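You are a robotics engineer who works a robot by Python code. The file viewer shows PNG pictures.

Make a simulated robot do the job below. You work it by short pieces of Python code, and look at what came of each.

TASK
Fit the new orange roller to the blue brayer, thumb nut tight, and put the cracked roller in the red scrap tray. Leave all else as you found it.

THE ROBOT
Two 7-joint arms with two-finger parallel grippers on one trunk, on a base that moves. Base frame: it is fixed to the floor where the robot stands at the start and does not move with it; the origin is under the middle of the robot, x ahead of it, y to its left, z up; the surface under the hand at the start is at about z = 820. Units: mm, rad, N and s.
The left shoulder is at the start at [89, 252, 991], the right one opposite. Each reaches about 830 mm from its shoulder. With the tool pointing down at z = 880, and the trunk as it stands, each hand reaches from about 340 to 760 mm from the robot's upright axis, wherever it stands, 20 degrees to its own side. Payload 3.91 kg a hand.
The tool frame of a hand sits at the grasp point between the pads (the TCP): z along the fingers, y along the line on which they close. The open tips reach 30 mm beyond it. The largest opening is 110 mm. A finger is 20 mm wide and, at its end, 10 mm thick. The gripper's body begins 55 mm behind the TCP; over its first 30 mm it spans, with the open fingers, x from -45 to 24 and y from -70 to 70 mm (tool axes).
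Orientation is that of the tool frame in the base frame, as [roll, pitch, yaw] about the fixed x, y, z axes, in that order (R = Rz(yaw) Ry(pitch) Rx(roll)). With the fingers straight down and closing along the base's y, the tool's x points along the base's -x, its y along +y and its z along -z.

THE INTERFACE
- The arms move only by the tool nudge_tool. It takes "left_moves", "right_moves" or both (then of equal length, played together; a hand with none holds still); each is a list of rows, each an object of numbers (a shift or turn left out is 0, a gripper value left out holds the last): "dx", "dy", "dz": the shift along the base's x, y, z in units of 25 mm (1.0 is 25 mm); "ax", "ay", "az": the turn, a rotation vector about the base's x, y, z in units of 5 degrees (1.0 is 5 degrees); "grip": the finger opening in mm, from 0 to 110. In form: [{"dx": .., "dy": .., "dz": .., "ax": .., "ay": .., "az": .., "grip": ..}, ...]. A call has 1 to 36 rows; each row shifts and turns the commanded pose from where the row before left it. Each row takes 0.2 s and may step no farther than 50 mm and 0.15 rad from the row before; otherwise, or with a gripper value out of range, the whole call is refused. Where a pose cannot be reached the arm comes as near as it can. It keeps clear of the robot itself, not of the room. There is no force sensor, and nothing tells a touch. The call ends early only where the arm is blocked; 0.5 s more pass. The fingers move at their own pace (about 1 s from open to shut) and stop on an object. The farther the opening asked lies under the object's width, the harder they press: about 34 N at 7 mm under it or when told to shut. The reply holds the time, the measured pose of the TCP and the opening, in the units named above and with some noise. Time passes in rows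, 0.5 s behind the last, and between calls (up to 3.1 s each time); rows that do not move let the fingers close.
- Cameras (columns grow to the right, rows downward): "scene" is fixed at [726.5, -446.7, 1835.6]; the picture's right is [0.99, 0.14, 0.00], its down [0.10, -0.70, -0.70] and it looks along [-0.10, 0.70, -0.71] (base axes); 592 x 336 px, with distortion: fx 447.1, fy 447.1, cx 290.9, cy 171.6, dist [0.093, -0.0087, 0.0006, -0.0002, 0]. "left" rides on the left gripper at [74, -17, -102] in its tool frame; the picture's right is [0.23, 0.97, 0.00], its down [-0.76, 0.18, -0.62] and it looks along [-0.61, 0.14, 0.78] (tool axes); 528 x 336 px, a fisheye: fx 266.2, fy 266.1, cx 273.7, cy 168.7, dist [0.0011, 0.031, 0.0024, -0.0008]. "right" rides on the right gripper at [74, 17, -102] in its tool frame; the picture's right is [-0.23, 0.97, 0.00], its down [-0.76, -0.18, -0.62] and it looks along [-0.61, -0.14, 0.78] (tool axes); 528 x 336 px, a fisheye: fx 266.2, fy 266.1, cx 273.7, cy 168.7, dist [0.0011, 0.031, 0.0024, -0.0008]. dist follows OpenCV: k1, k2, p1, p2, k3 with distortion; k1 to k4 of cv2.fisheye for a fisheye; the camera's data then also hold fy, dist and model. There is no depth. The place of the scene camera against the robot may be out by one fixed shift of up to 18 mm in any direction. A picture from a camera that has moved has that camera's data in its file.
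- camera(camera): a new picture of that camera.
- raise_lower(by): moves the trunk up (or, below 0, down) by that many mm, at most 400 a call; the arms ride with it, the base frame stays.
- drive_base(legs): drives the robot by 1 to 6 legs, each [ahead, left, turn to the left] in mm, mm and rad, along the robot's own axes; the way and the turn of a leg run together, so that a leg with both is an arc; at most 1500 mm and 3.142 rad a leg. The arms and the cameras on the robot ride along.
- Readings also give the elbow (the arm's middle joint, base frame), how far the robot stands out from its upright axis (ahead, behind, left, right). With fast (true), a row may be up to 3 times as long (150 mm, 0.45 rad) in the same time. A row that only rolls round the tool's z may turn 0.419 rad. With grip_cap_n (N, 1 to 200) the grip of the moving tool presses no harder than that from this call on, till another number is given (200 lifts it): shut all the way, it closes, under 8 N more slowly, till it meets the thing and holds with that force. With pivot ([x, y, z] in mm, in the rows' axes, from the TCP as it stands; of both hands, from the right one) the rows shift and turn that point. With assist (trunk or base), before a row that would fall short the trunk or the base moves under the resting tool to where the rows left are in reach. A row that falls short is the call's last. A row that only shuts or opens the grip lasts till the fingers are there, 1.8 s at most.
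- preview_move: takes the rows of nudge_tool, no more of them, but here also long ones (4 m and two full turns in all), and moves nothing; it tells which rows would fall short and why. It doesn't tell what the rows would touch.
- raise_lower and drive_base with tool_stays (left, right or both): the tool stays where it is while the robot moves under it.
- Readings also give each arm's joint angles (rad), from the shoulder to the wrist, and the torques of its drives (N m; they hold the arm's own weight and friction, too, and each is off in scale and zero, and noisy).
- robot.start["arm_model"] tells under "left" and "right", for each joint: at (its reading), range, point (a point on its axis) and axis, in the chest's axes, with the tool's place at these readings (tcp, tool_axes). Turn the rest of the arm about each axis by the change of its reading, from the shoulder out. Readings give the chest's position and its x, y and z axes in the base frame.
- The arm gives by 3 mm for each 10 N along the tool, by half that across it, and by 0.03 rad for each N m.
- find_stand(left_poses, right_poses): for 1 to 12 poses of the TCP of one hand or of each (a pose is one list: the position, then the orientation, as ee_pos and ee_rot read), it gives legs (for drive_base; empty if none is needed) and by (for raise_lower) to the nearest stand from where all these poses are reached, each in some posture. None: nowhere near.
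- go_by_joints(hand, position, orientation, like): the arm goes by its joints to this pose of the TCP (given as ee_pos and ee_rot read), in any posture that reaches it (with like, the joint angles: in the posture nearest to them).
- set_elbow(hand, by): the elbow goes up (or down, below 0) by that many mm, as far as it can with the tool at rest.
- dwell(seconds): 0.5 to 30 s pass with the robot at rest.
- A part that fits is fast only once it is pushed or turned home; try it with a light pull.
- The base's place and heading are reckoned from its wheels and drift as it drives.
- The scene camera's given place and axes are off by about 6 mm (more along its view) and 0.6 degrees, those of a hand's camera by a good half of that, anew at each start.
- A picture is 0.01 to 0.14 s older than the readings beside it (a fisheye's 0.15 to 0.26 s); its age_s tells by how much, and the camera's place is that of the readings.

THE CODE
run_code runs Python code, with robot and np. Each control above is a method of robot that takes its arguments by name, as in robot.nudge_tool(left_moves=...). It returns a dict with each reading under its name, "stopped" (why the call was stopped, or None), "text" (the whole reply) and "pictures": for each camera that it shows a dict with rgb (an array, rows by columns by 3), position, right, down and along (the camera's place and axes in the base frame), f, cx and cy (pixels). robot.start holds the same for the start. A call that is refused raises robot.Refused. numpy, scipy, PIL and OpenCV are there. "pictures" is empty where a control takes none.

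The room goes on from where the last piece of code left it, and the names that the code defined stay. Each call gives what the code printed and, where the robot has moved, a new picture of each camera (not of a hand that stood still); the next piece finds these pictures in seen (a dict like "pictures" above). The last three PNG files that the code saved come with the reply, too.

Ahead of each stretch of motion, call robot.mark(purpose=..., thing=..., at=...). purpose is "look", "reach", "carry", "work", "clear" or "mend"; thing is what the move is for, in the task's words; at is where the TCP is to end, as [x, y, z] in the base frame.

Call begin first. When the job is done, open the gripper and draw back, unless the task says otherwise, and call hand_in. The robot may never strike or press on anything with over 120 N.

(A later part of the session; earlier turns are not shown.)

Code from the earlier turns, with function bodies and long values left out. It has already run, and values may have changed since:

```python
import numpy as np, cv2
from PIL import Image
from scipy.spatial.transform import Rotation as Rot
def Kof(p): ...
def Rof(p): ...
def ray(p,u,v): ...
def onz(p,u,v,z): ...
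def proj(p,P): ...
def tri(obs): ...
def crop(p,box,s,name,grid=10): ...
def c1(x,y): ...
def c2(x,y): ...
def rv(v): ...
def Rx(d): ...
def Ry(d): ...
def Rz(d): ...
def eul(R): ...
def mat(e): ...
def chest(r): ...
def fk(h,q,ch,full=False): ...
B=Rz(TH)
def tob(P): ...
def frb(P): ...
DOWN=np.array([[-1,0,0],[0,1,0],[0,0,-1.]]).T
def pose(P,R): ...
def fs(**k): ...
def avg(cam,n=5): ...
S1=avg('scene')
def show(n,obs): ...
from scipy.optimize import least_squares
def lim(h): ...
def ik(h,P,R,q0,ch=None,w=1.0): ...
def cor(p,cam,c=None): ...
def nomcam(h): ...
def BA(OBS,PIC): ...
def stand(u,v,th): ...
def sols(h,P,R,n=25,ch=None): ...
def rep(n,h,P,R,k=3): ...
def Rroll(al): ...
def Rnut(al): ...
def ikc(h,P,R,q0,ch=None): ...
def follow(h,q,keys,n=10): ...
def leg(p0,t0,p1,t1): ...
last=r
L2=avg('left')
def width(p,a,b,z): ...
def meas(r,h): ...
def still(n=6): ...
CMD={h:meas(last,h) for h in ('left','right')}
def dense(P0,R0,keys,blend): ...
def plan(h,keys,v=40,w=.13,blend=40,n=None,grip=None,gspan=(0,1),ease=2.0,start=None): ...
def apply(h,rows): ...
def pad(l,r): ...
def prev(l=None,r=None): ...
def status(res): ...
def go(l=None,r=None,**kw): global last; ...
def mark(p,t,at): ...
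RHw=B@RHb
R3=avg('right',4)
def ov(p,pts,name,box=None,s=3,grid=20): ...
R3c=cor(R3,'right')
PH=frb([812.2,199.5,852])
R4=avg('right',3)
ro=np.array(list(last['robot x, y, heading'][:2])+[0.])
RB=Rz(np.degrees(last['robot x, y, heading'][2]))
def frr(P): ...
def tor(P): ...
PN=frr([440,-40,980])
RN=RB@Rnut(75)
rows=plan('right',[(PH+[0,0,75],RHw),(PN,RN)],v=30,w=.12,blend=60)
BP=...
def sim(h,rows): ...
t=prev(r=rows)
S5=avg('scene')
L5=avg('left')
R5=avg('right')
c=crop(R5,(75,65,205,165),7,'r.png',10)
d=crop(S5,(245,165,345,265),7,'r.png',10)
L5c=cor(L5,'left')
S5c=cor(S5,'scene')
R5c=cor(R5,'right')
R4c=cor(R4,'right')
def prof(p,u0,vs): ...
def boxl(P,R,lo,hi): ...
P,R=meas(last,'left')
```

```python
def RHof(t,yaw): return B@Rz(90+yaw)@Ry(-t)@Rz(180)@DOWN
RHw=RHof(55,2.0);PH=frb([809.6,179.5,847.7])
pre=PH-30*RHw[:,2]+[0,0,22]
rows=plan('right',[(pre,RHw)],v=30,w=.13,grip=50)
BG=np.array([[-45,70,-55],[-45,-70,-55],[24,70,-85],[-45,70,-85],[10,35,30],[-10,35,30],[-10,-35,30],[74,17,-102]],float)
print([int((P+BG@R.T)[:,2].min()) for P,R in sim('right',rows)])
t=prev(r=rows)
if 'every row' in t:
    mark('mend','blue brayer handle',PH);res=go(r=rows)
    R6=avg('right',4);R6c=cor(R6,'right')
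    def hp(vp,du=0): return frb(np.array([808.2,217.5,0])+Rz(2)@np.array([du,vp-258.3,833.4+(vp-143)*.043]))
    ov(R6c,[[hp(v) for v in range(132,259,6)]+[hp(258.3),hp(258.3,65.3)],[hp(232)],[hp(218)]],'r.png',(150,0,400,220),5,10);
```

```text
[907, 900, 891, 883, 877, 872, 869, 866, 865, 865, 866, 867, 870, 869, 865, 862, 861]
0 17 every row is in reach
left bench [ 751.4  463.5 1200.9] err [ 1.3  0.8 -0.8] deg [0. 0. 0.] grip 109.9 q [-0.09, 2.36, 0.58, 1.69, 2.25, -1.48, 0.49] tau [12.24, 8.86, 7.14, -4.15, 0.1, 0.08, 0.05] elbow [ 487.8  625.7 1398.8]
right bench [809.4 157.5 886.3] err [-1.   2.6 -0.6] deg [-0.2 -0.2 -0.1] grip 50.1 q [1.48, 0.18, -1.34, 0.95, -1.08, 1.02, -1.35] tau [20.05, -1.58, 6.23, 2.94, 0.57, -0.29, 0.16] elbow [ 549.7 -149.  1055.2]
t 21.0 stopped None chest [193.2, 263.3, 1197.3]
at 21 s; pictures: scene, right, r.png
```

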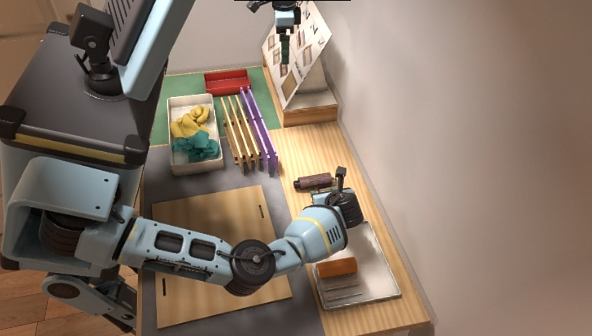

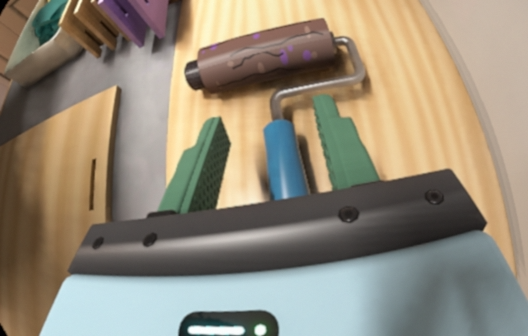

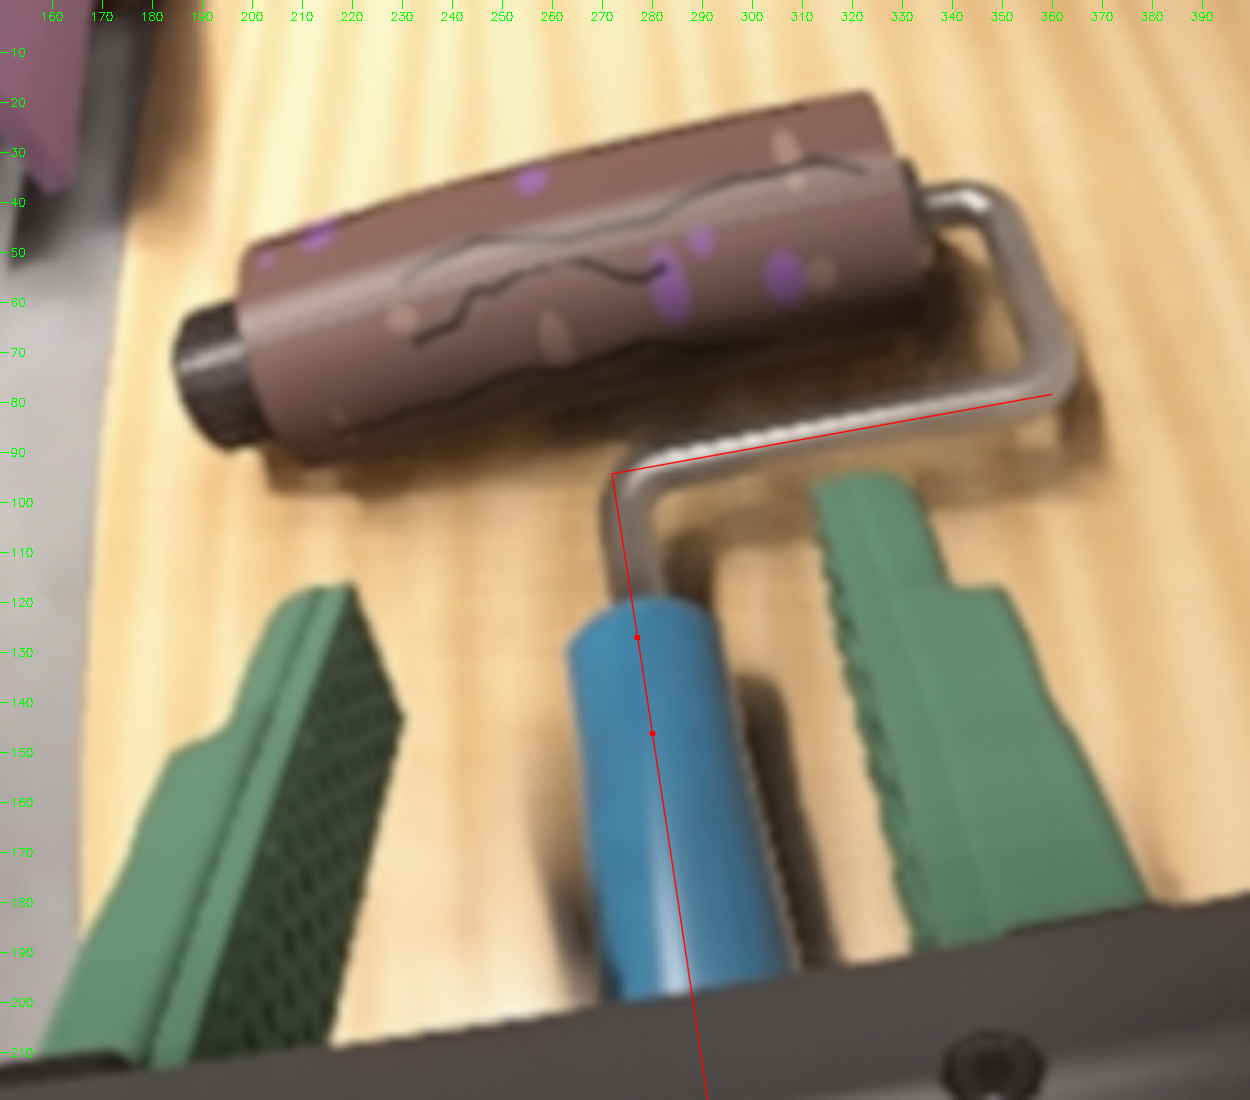

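```python
MOUNT={}
for h,rr in (('right',last),('left',robot.start),('right',robot.start)):
    p=rr['pictures'][h];P,R=meas(rr,h)
    with np.printoptions(precision=4): print(h,R.T@(p['position']-P),(Rof(p)@R).ravel())
    MOUNT[h]=(R.T@(p['position']-P),Rof(p)@R)
def toolpose(p,h):
    Rc=Rof(p);U,_,Vt=np.linalg.svd(Rc);Rc=U@Vt;M=MOUNT[h][1];U,_,Vt=np.linalg.svd(M);M=U@Vt
    R=Rc.T@M;return np.array(p['position'])-R@MOUNT[h][0],R
P,R=toolpose(R6,'right');print(tob(P),tob(P-CMD['right'][0]),np.degrees(B.T@Rot.from_matrix(R@CMD['right'][1].T).as_rotvec()))
for i in range(4):
    p=robot.camera(camera='right')['pictures']['right'];print(tob(toolpose(p,'right')[0]),p['age_s'])
```

```text
Traceback (most recent call last):
  File "code27", line 4, in <module>
    p=rr['pictures'][h];P,R=meas(rr,h)
      ~~~~~~~~~~~~~~^^^
KeyError: 'right'
at 21 s; pictures: none, as the robot has not moved
```

```python
print(last['pictures'].keys(), seen.keys())
for h,rr in (('left',robot.start),('right',robot.start)):
    p=rr['pictures'][h];P,R=meas(rr,h)
    with np.printoptions(precision=4): print(h,R.T@(p['position']-P),(Rof(p)@R).ravel())
    n=nomcam(h);MOUNT[h]=(n['position'],Rof(n))
def toolpose(p,h):
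    Rc=Rof(p);U,_,Vt=np.linalg.svd(Rc);Rc=U@Vt;M=MOUNT[h][1];U,_,Vt=np.linalg.svd(M);M=U@Vt
    R=Rc.T@M;return np.array(p['position'])-R@MOUNT[h][0],R
P,R=toolpose(R6,'right');print(tob(P),tob(P-CMD['right'][0]),np.degrees(B.T@Rot.from_matrix(R@CMD['right'][1].T).as_rotvec()))
for i in range(4):
    p=robot.camera(camera='right')['pictures']['right'];print(tob(toolpose(p,'right')[0]),p['age_s'])
print(tob(toolpose(R4,'right')[0]),tob(toolpose(R3,'right')[0]),tob(toolpose(R5,'right')[0]),tob(toolpose(L5,'left')[0]),tob(toolpose(L2,'left')[0]))
```

```text
dict_keys([]) dict_keys(['scene', 'right', 'left'])
left [  74.2696  -17.5767 -102.4815] [ 0.2266  0.9739  0.0001 -0.7616  0.1772 -0.6234 -0.607   0.1412  0.782 ]
right [  72.1734   16.174  -100.8788] [-0.2283  0.9735 -0.0006 -0.7603 -0.1786 -0.6245 -0.6081 -0.1422  0.7811]
[810.1 156.1 886.8] [-0.4  1.1 -0.1] [-0.2 -0.1 -0.3]
[810.1 156.1 886.8] 0.168
[810.1 156.1 886.8] 0.168
[810.1 156.1 886.8] 0.168
[810.1 156.1 886.8] 0.168
[811.3 199.7 851.9] [812.8 158.5 899.8] [670.7  81.  978.3] [ 752.2  463.5 1201.3] [ 750.6  463.1 1200.9]
at 21 s; pictures: none, as the robot has not moved
```

```python
def pic(cam): return robot.camera(camera=cam)['pictures'][cam]
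PH=frb([811.3,179.5,848.4])
mark('mend','blue brayer handle',PH)
res=go(r=plan('right',[(PH,RHw)],v=15,grip=38)+[{'grip':0.},{'dx':0.},{'dx':0.}])
R7=pic('right');tau0=np.array(res['right_joint torques']);GRASP=(PH.copy(),RHw.copy())
mark('carry','blue brayer',PH+[0,0,15])
res=go(r=plan('right',[(PH+[0,0,15],RHw)],n=4)+[{'dx':0.}])
R8=pic('right')
a=crop(R7,(160,0,400,210),4,'a.png',10);b=crop(R8,(160,0,400,210),4,'a.png',10);Image.fromarray(np.hstack([a,b])).save('a.png')
```

```text
left bench [ 750.6  463.5 1201. ] err [ 0.5  0.8 -0.7] deg [0. 0. 0.] grip 109.9 q [-0.09, 2.36, 0.58, 1.69, 2.25, -1.48, 0.49] tau [12.86, 9.46, 7.0, -4.29, 0.09, 0.04, 0.02] elbow [ 490.6  630.2 1399.4]
right bench [812.1 179.7 850.3] err [0.8 0.2 1.9] deg [-1.1 -0.5 -0.4] grip 21.7 q [1.45, 0.07, -1.34, 0.79, -1.09, 1.01, -1.43] tau [16.08, -2.69, 3.83, 2.25, 0.25, -0.33, 0.11] elbow [ 551.3 -111.6 1038.6]
t 23.3 stopped None chest [191.4, 262.8, 1198.6]
left bench [ 751.5  463.6 1201.1] err [ 1.4  0.9 -0.6] deg [-0.1  0.  -0. ] grip 109.9 q [-0.09, 2.35, 0.58, 1.69, 2.25, -1.48, 0.49] tau [12.02, 9.43, 7.21, -4.16, 0.08, 0.09, 0.0] elbow [ 490.6  630.2 1399.4]
right bench [810.4 180.4 861.5] err [-0.9  0.9 -1.9] deg [-0.4 -0.5 -0.4] grip 21.7 q [1.46, 0.09, -1.34, 0.84, -1.09, 1.0, -1.4] tau [20.85, -3.15, 6.73, 3.26, 1.09, -0.16, 0.13] elbow [ 552.3 -119.9 1039.9]
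t 24.4 stopped None chest [193.1, 262.7, 1196.2]
at 24 s; pictures: scene, right, a.png
```

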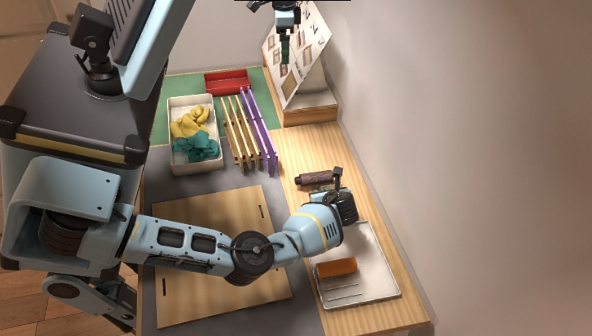

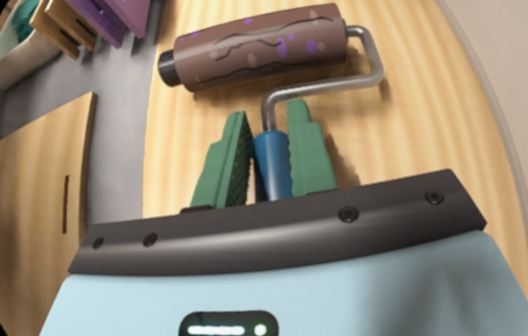

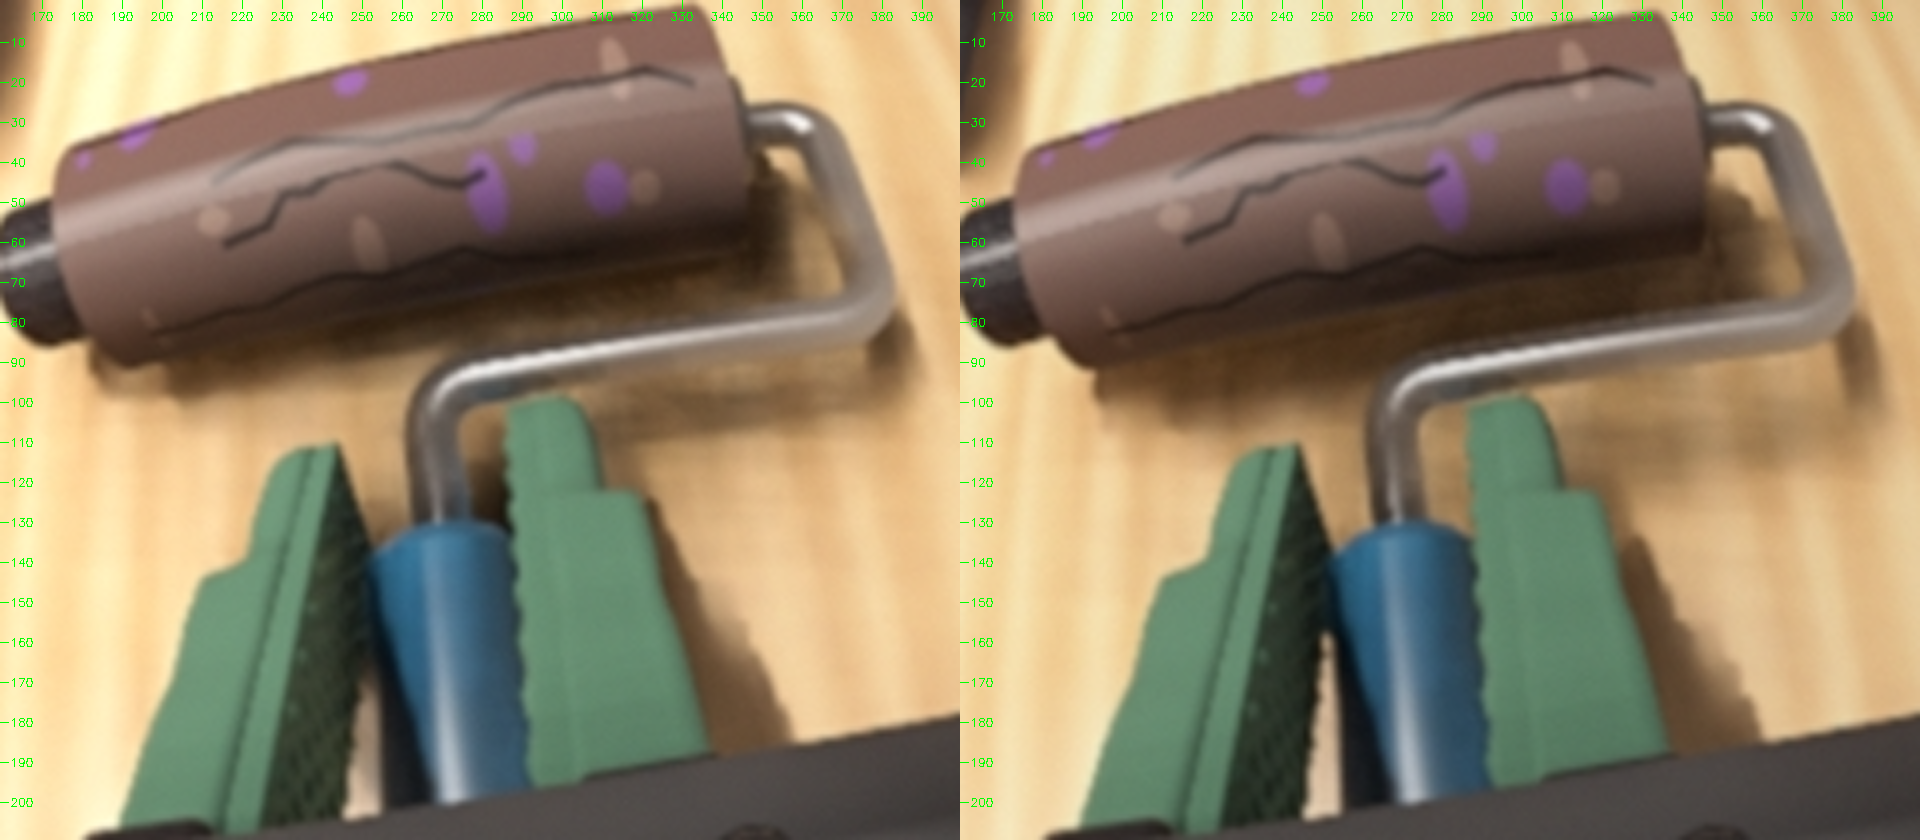

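```python
E0=B@Rz(2)@Rx(2.5)@np.array([[0,1,0],[-1,0,0],[0,0,1.]]).T   # columns h,a,n
T=(rv(B@np.radians([-1.1,0,0]))@RHw).T@E0
def Eof(phi,roll,pitch=0): return RB@Rz(phi)@Rx(roll)@Ry(-pitch)
PN=frr([445,-35,985]);RN=Eof(35,70)@T.T
print(RB.T@Eof(35,70),RB.T@RN)
rows=plan('right',[(PH+[0,0,70],RHw),(PN,RN)],v=25,w=.10,blend=60,ease=3)
BP=np.array([[37,-68,66],[37,69,66],[15,69,37],[-45,70,-55],[-45,-70,-55],[24,70,-85],[-45,70,-85],[0,20,30],[74,17,-102]],float)
print([int((P+BP@R.T)[:,2].min()) for P,R in sim('right',rows)])
t=prev(r=rows)
if 'every row' in t:
    mark('carry','blue brayer',PN);res=go(r=rows)
    R9=pic('right')
    a=crop(R8,(140,0,400,210),3,'a.png',10);b=crop(R9,(140,0,400,210),3,'a.png',10);Image.fromarray(np.hstack([a,b])).save('a.png')
```

```text
[[ 0.8 -0.2  0.5]
 [ 0.6  0.3 -0.8]
 [ 0.   0.9  0.3]] [[ 0.9  0.2  0.3]
 [-0.2 -0.3  0.9]
 [ 0.3 -0.9 -0.2]]
[850, 862, 882, 903, 907, 904, 901, 899, 897, 896, 896, 896, 896, 898, 900, 903, 906, 910, 915, 915, 915]
0 21 every row is in reach
left bench [ 751.5  463.5 1200.7] err [ 1.4  0.8 -1. ] deg [ 0.   0.1 -0. ] grip 109.9 q [-0.09, 2.35, 0.58, 1.69, 2.26, -1.48, 0.49] tau [12.45, 9.88, 7.02, -4.53, 0.13, 0.06, 0.06] elbow [ 489.4  628.2 1399.7]
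right bench [677.3  87.8 983.7] err [ 0.9  1.6 -1.3] deg [0.  0.1 0.1] grip 21.7 q [1.59, 0.86, -1.7, 2.08, -0.83, -0.02, 0.16] tau [14.43, 1.03, 8.94, 3.75, -0.21, -0.65, 0.02] elbow [ 440.8 -339.2 1102.6]
t 29.1 stopped None chest [193.6, 262.4, 1197.1]
at 29 s; pictures: scene, right, a.png
```

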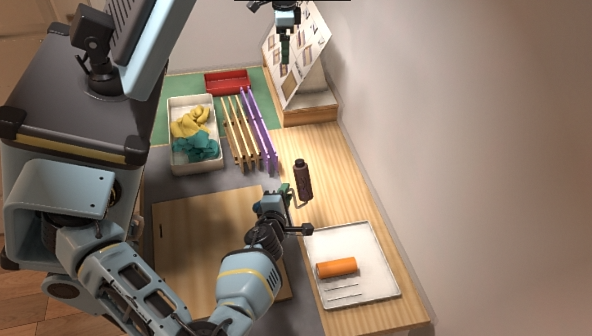

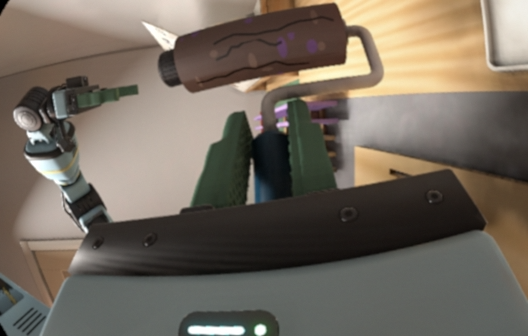

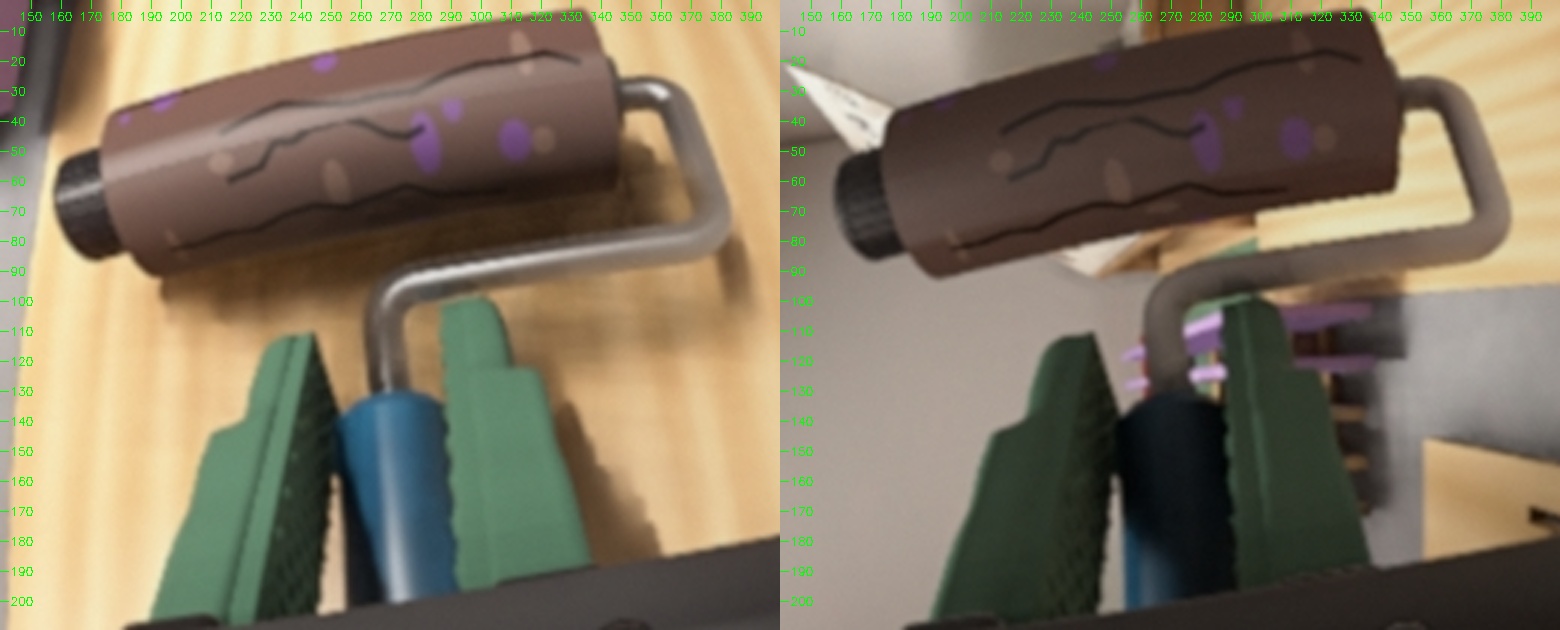

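```python
from scipy.ndimage import map_coordinates, gaussian_filter
def tcam(h,p):
    q=cor(nomcam(h),h);q['rgb']=p['rgb'];return q
def basis(a):
    a=a/np.linalg.norm(a);e=np.cross(a,[1,0,0] if abs(a[0])<.8 else [0,0,1]);e/=np.linalg.norm(e);return e,np.cross(a,e)
def circ(C,a,r,n=48):
    e,f=basis(a);t=np.linspace(0,2*np.pi,n+1)[:,None];return C+r*(np.cos(t)*e+np.sin(t)*f)
def sil(p,C,a,r,ss):
    o=p['position']-C;o=o-a*(o@a);d=np.linalg.norm(o);e=o/d;f=np.cross(a,e);c=r/d;s=np.sqrt(1-c*c)
    return [np.array([C+a*t+r*(c*e+sg*s*f) for t in ss]) for sg in (1,-1)]
def cyl(p,C,a,r,s0,s1): return sil(p,C,a,r,np.linspace(s0,s1,12))+[circ(C+a*s0,a,r),circ(C+a*s1,a,r)]
def edges(p,L,rad=3.0,minq=4):
    im=gaussian_filter(p['rgb'].astype(float),(.5,.5,0));uv=proj(p,L);tg=np.gradient(uv,axis=0);tg/=np.linalg.norm(tg,axis=1)[:,None];nr=np.stack([-tg[:,1],tg[:,0]],1)
    out=[];s=np.arange(-rad,rad+.01,.1)
    for i,(q,n) in enumerate(zip(uv,nr)):
        xy=q+s[:,None]*n
        if xy.min()<1 or xy[:,0].max()>im.shape[1]-2 or xy[:,1].max()>im.shape[0]-2: continue
        v=np.stack([map_coordinates(im[:,:,c],[xy[:,1],xy[:,0]],order=3,prefilter=False) for c in range(3)],1)
        g=np.linalg.norm(np.gradient(v,axis=0),axis=1)*10;k=g.argmax()
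        if 2<k<len(s)-3 and g[k]>minq: out.append((i,xy[k],n))
    return out
def fit(model,x0,sig,iters=(4,3,2),minq=4):
    x=np.array(x0,float);x0=x.copy()
    for rad in iters:
        E=[edges(p,L,rad,minq) for p,L in model(x)]
        def f(x):
            r=[]
            for (p,L),e in zip(model(x),E):
                if e:
                    uv=proj(p,L);r+=[(uv[i]-q)@n/.4 for i,q,n in e]
            return np.r_[r,(x-x0)/sig]
        s=least_squares(f,x,loss='cauchy');x=s.x
    print('n',len(s.fun),'med',round(float(np.median(np.abs(s.fun)))*.4,2),'sd',np.sqrt(np.diag(np.linalg.inv(s.jac.T@s.jac))).round(2).tolist());return x
def arc(p,C,a,r,side,n=14,span=70):
    o=p['position']-C;o=o-a*(o@a);e=o/np.linalg.norm(o);f=np.cross(a,e);t=np.radians(np.linspace(-span,span,n))[:,None]
    return C+r*(side*np.cos(t)*e+np.sin(t)*f)
t8=tcam('right',R8);t9=tcam('right',R9)
def unp(x): 
    a=np.array([x[3]/100,-1,x[4]/100]);return np.array(x[:3]),a/np.linalg.norm(a)
def mod(x):  # C = centre of the roller's nut-side face
    C,a=unp(x);r,Ln,rn,hn=x[5:9];o=[]
    for p in (t8,t9):
        o+=[(p,L) for L in sil(p,C,a,r,np.linspace(-Ln+4,-4,16))]
        o+=[(p,L) for L in sil(p,C,a,rn,np.linspace(8,hn-2,4))]
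        o+=[(p,arc(p,C,a,r,1)),(p,arc(p,C-a*Ln,a,r,1)),(p,arc(p,C+a*hn,a,rn,1))]
    return o
x=fit(mod,[37,-52,66,0,0,20,101,12.5,16],np.array([5,5,5,5,5,.05,3,1,3]),iters=(7,4,2))
print(x.round(2).tolist());AX=x.copy();C,a=unp(x)
ov(t9,cyl(t9,C,a,x[5],-x[6],0)+cyl(t9,C,a,x[7],0,x[8]),'a.png',(140,0,400,140),6,10)
Pg=frb([811.3,179.9,850.3]);Rg=rv(B@np.radians([-1.1,-.5,-.4]))@RHw
print('on the bench',tob(Pg+Rg@C),tob(Pg+Rg@(C-a*x[6])))
```

```text
n 165 med 0.2 sd [0.16, 0.3, 0.8, 0.22, 0.92, 0.05, 0.43, 0.15, 0.23]
[36.08, -49.23, 69.77, 2.69, 1.49, 20.0, 100.78, 12.67, 15.48]
on the bench [760.  256.1 837.9] [860.8 256.1 837.4]
at 29 s; pictures: a.png
```

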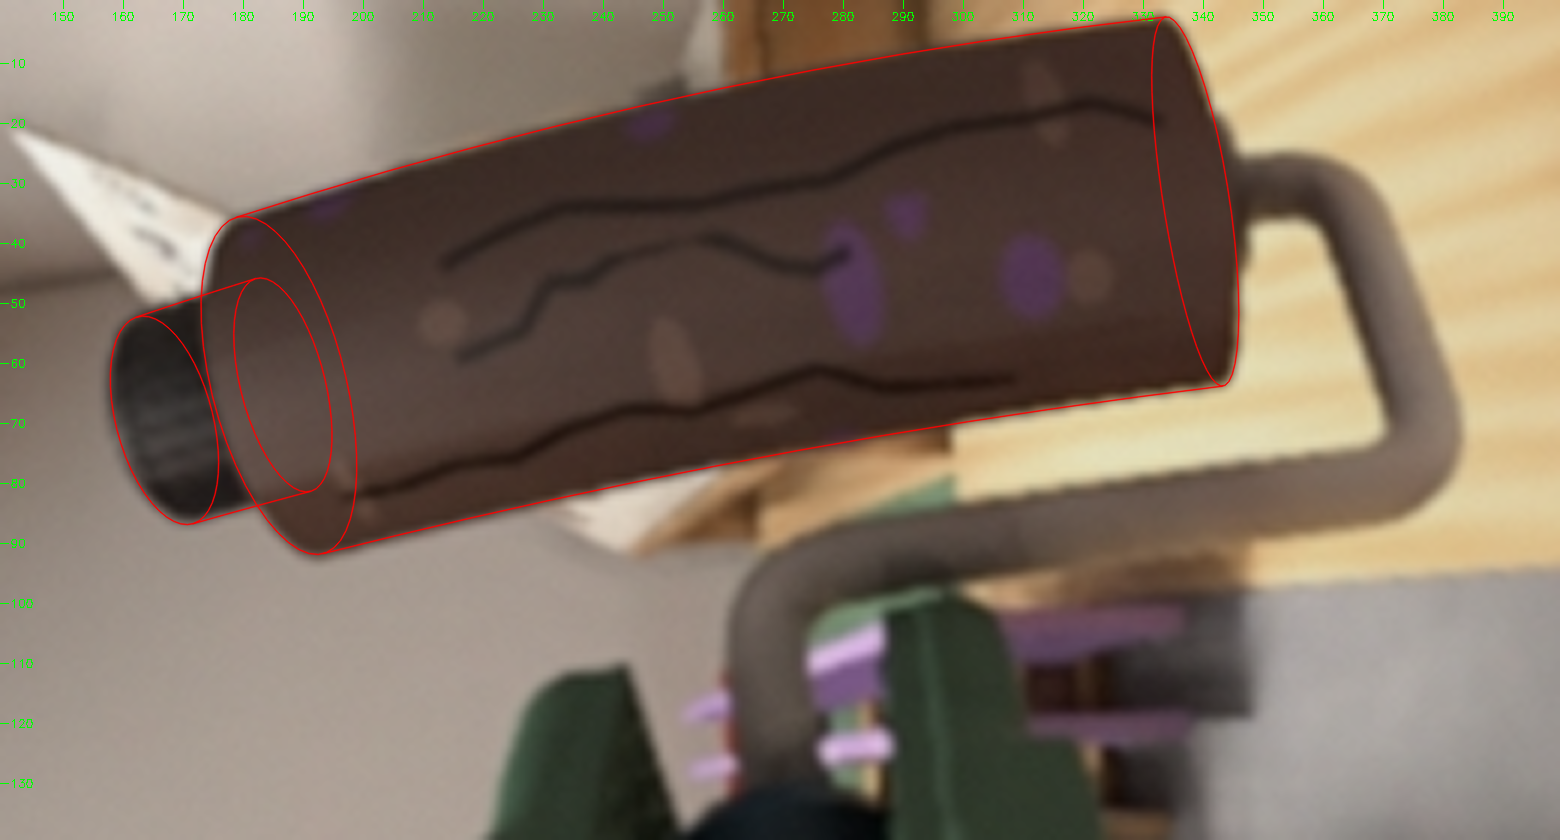

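```python
ROFF=frb([0.4,0.6,-1.2])
def axle():
    P,R=CMD['right'];C,a=unp(AX);return P+ROFF+R@C,R@a
Cw,aw=axle();print(tor(Cw),RB.T@aw)
CH=chest(last)
def toolR(z,xhint):
    z=z/np.linalg.norm(z);x=xhint-z*(xhint@z);x/=np.linalg.norm(x);return np.array([x,np.cross(z,x),z]).T
RL0=toolR(-aw,RB@np.array([-1,0,0.]))
Ppre=Cw+aw*(32+15+30)
q1,e=ikc('left',Ppre,RL0,[2.15,0.22,-1.67,1.43,1.78,-1.54,1.19],CH);print(q1.round(2).tolist(),e)
dj=-2.65-q1[6];RLs=rv(aw*dj)@RL0;q1[6]+=dj
print(np.round(fk('left',q1,CH)[1]-RLs,2))
q0=np.array(last['left_joint angles']);Pa=meas(last,'left')[0]
for t in np.linspace(0,1,11):
    P,R,pts,_=fk('left',q0+(q1-q0)*t,CH,True);d=Ppre-Pa;s=np.clip((P-Pa)@d/(d@d),0,1);print(tob(P),round(np.linalg.norm(P-Pa-s*d)),tob(pts[3]),round(np.linalg.norm(P+30*R[:,2]-Cw)))
```

```text
[ 490.5   35.4 1024.8] [-0.2  0.3  0.9]
[2.15, 0.56, -1.56, 1.88, 1.68, -1.31, 1.36] 0.021135337896028044
[[ 0.  0. -0.]
 [-0.  0.  0.]
 [-0. -0. -0.]]
[ 751.1  463.6 1201.8] 1 [ 489.6  627.6 1400.5] 347
[ 739.5  548.8 1204. ] 86 [ 438.4  679.1 1376.2] 424
[ 724.2  604.3 1179.6] 145 [ 401.8  718.4 1331.1] 467
[ 718.   622.6 1138.1] 174 [ 386.8  742.7 1273.7] 472
[ 725.5  602.4 1094.7] 177 [ 396.   750.8 1214.9] 442
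[ 742.9  548.5 1063.3] 162 [ 427.5  742.7 1165.7] 384
[ 760.3  470.9 1051.2] 144 [ 475.2  719.6 1135.4] 306
[ 768.1  382.5 1057. ] 112 [ 530.   683.9 1129.6] 219
[ 761.3  296.5 1072.7] 71 [ 581.4  638.7 1149.8] 136
[ 742.8  224.  1088.2] 31 [ 619.9  587.3 1192.9] 72
[ 722.2  172.9 1097.5] 0 [ 638.  533. 1252.] 47
at 29 s; pictures: none, as the robot has not moved
```

```python
Ppre=Cw+aw*(32+15+42)
q1,e=ikc('left',Ppre,RLs,q1,CH)
mark('reach','thumb nut',Cw+aw*32)
res=robot.go_by_joints(hand='left',position=list(map(float,Ppre)),orientation=eul(RLs),like=list(map(float,q1)));last=res
CMD['left']=(Ppre.copy(),RLs.copy());status(res);print(res['text'][-300:])
L10=pic('left');R10=pic('right')
def lcam(p,h): return cor(p,h)
q=lcam(L10,'left');ov(q,cyl(q,Cw,aw,20,-100.8,0)+cyl(q,Cw,aw,12.6,0,15.5),'l.png',(150,0,400,170),6,10);
```

```text
left bench [ 719.1  177.5 1108.7] err [-1.6  0.9 -0.1] deg [ 0.2 -0.1 -0.2] grip 109.9 q [2.12, 0.57, -1.49, 1.88, 1.68, -1.37, -2.65] tau [15.79, 1.37, 9.48, -1.78, 0.08, 0.38, -0.03] elbow [ 639.   534.8 1245.6]
right bench [674.9  88.1 984.8] err [-1.5  2.  -0.2] deg [-0.1  0.1 -0.2] grip 21.7 q [1.63, 0.86, -1.74, 2.09, -0.82, -0.05, 0.17] tau [13.65, 0.49, 9.36, 2.79, -0.12, -0.59, 0.09] elbow [ 448.4 -338.  1107.4]
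t 34.6 stopped None chest [193.4, 262.3, 1195.1]
 0.09]
right_elbow: [538.4, -159.6, 1107.4]
trunk travel left (down, up): [-447.0, 67.0]
robot x, y, heading: [161.1, 257.7, 0.213]
stands out: [538.0, 280.0, 469.0, 552.0]
chest position: [193.4, 262.3, 1195.1]
chest axes: [[0.9112, 0.197, -0.3619], [-0.2114, 0.9774, 0.0], [0.3537, 0.0765, 0.9322]]
at 35 s; pictures: scene, left, l.png
```

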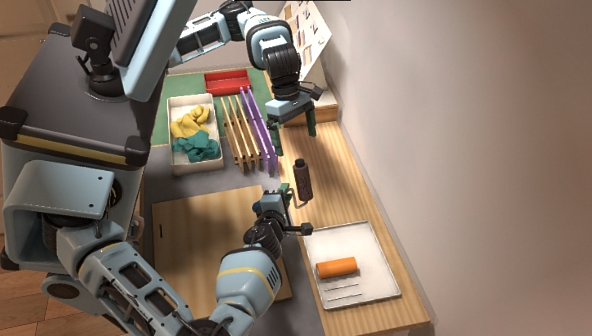

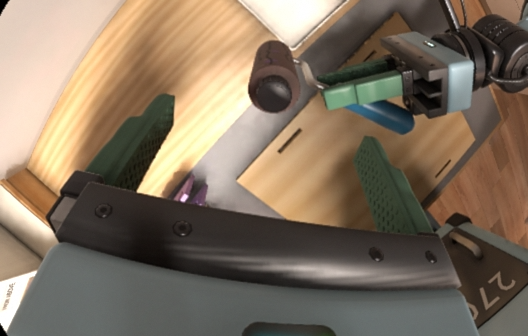

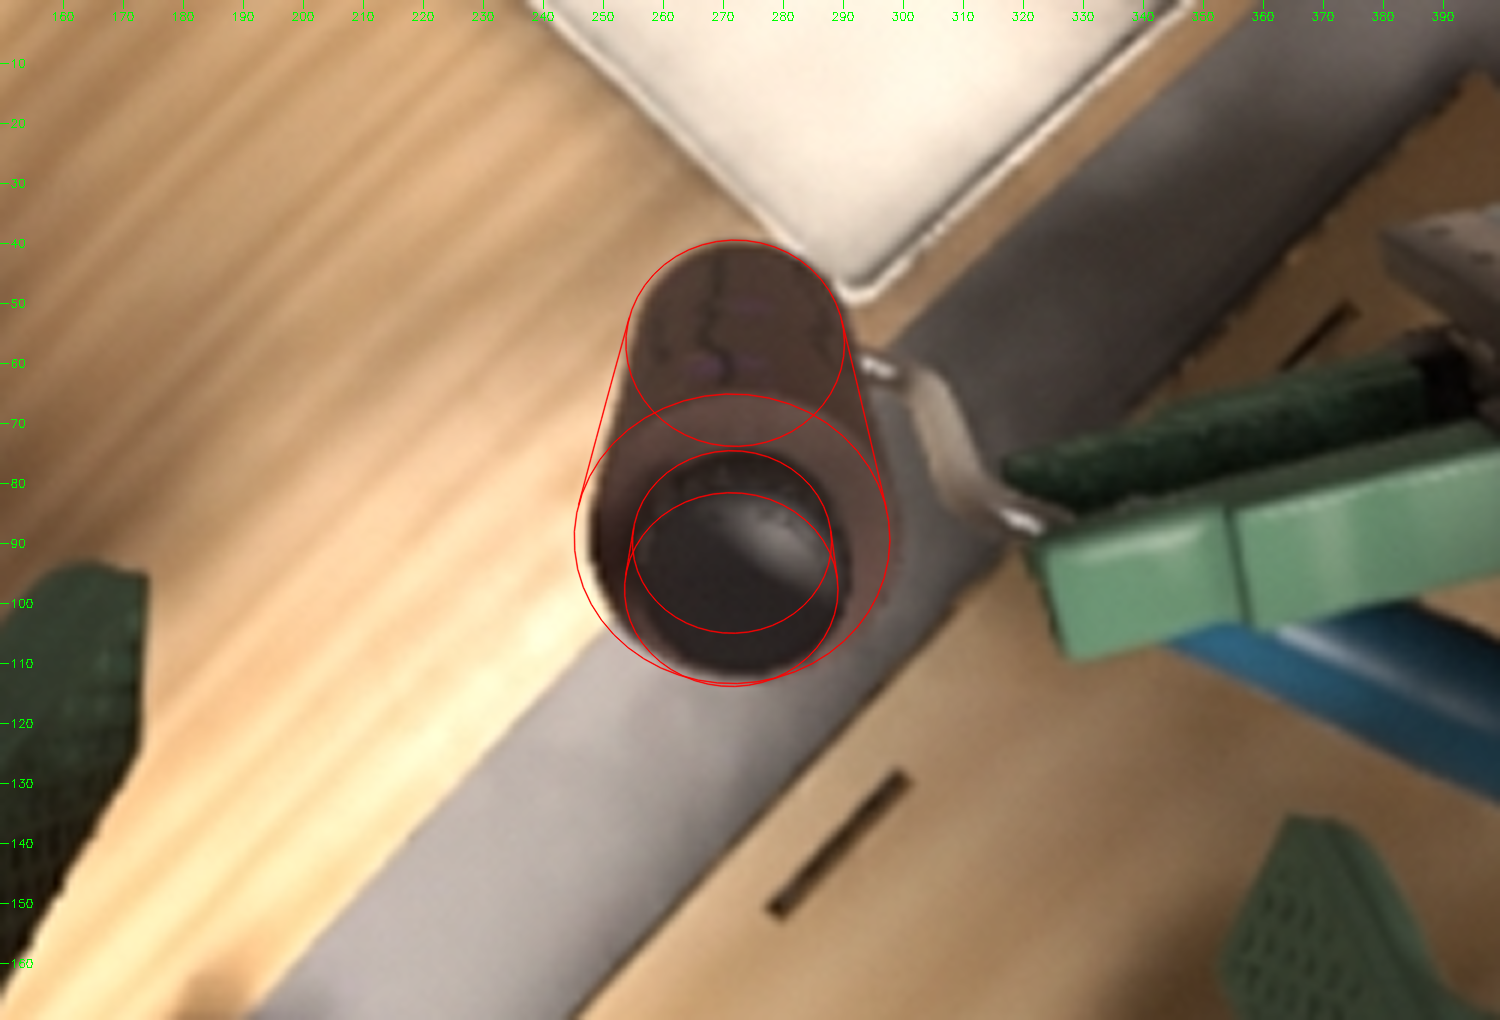

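```python
tl=tcam('left',L10)
PL,RL=CMD['left'];Cl=RL.T@(Cw-PL);print(Cl)
def unpl(x):
    a=np.array([x[3]/100,x[4]/100,-1]);return np.array(x[:3]),a/np.linalg.norm(a)
def modl(x):
    C,a=unpl(x);r,Ln,rn,hn=20,100.8,12.65,15.5;p=tl
    o=[(p,L) for L in sil(p,C,a,r,np.linspace(-Ln+4,-4,12))]
    o+=[(p,arc(p,C,a,r,1,24,175)),(p,arc(p,C-a*Ln,a,r,1,14,80)),(p,arc(p,C+a*hn,a,rn,-1,10,95)),(p,arc(p,C+a*.5,a,rn,1,10,70))]
    return o
x=fit(modl,list(Cl)+[0,0],np.array([3,3,1.0,3,3]),iters=(4,3,2),minq=2.5);print(x.round(2).tolist())
C,a=unpl(x);ov(tl,cyl(tl,C,a,20,-100.8,0)+cyl(tl,C,a,12.6,0,15.5),'l.png',(230,30,330,125),10,10)
def fingers(P,R,g,zs=(0,30)): return boxl(P,R,(-10,g/2,zs[0]),(10,g/2+10,zs[1]))+boxl(P,R,(-10,-g/2-10,zs[0]),(10,-g/2,zs[1]))
q=cor(R10,'right');ov(q,fingers(PL,RL,110)+cyl(q,Cw,aw,12.6,0,15.5),'r.png',(20,0,220,170),6,10);
```

```text
[ 0. -0. 89.]
n 81 med 0.19 sd [0.3, 0.12, 0.76, 0.28, 0.19]
[0.28, 2.54, 89.78, 0.75, -0.07]
at 35 s; pictures: l.png, r.png
```

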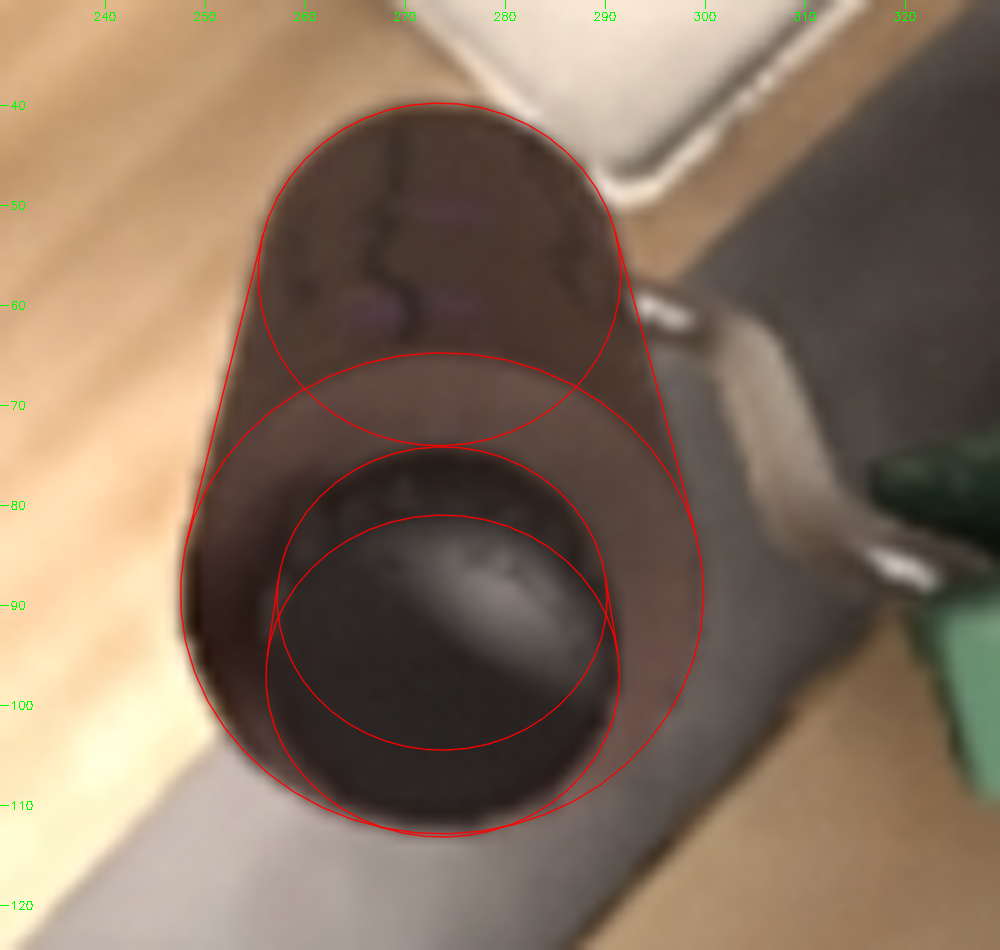

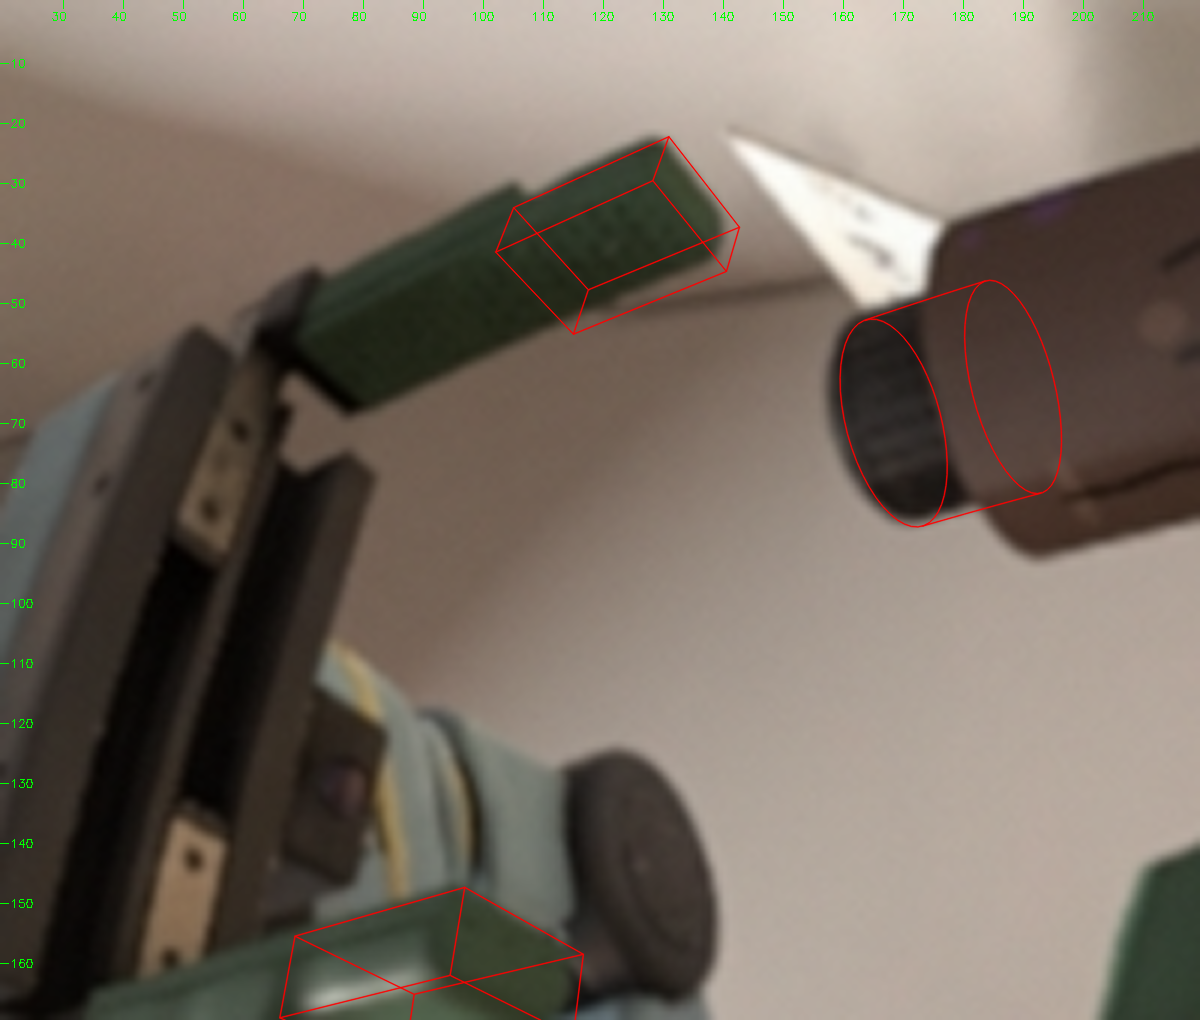

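```python
C,a=unpl(x);a=a+np.array([0,0,-1.])*.5;a/=np.linalg.norm(a)
Cn=PL+RL@C;an=RL@a;RLs=toolR(-an,RL[:,0])
mark('reach','thumb nut',Cn+an*32.5)
res=go(l=plan('left',[(Cn+an*32.5,RLs)],v=15,grip=36,ease=2.5))
L11=pic('left');R11=pic('right')
tl=tcam('left',L11)
x=fit(modl,[0,0,32.5,0,0],np.array([3,3,1.0,3,3]),iters=(4,3,2),minq=2.5);print(x.round(2).tolist())
C,a=unpl(x);ov(tl,cyl(tl,C,a,20,-100.8,0)+cyl(tl,C,a,12.6,0,15.5),'l.png',(210,40,340,190),7,10)
PL,RL=CMD['left'];q=cor(R11,'right');ov(q,fingers(PL,RL,36),'r.png',(100,20,230,130),9,10);
```

```text
left bench [ 727.2  157.1 1055.5] err [ 1.3 -0.2  0.4] deg [-0.1 -0.2 -0.2] grip 35.5 q [2.03, 0.52, -1.54, 1.86, 1.57, -1.3, -2.63] tau [16.51, 1.41, 9.17, -1.01, -0.09, 0.46, -0.03] elbow [ 647.7  517.3 1216.2]
right bench [675.1  88.1 984.5] err [-1.4  1.9 -0.5] deg [-0.1  0.1 -0.2] grip 21.7 q [1.63, 0.86, -1.74, 2.09, -0.82, -0.05, 0.17] tau [13.76, 0.57, 9.1, 3.24, -0.1, -0.65, 0.1] elbow [ 448.4 -338.  1107.4]
t 36.3 stopped None chest [193.4, 262.3, 1195.1]
n 75 med 0.21 sd [0.26, 0.11, 0.56, 0.23, 0.19]
[-1.19, -0.54, 35.81, 0.18, -0.08]
at 36 s; pictures: scene, left, l.png, r.png
```

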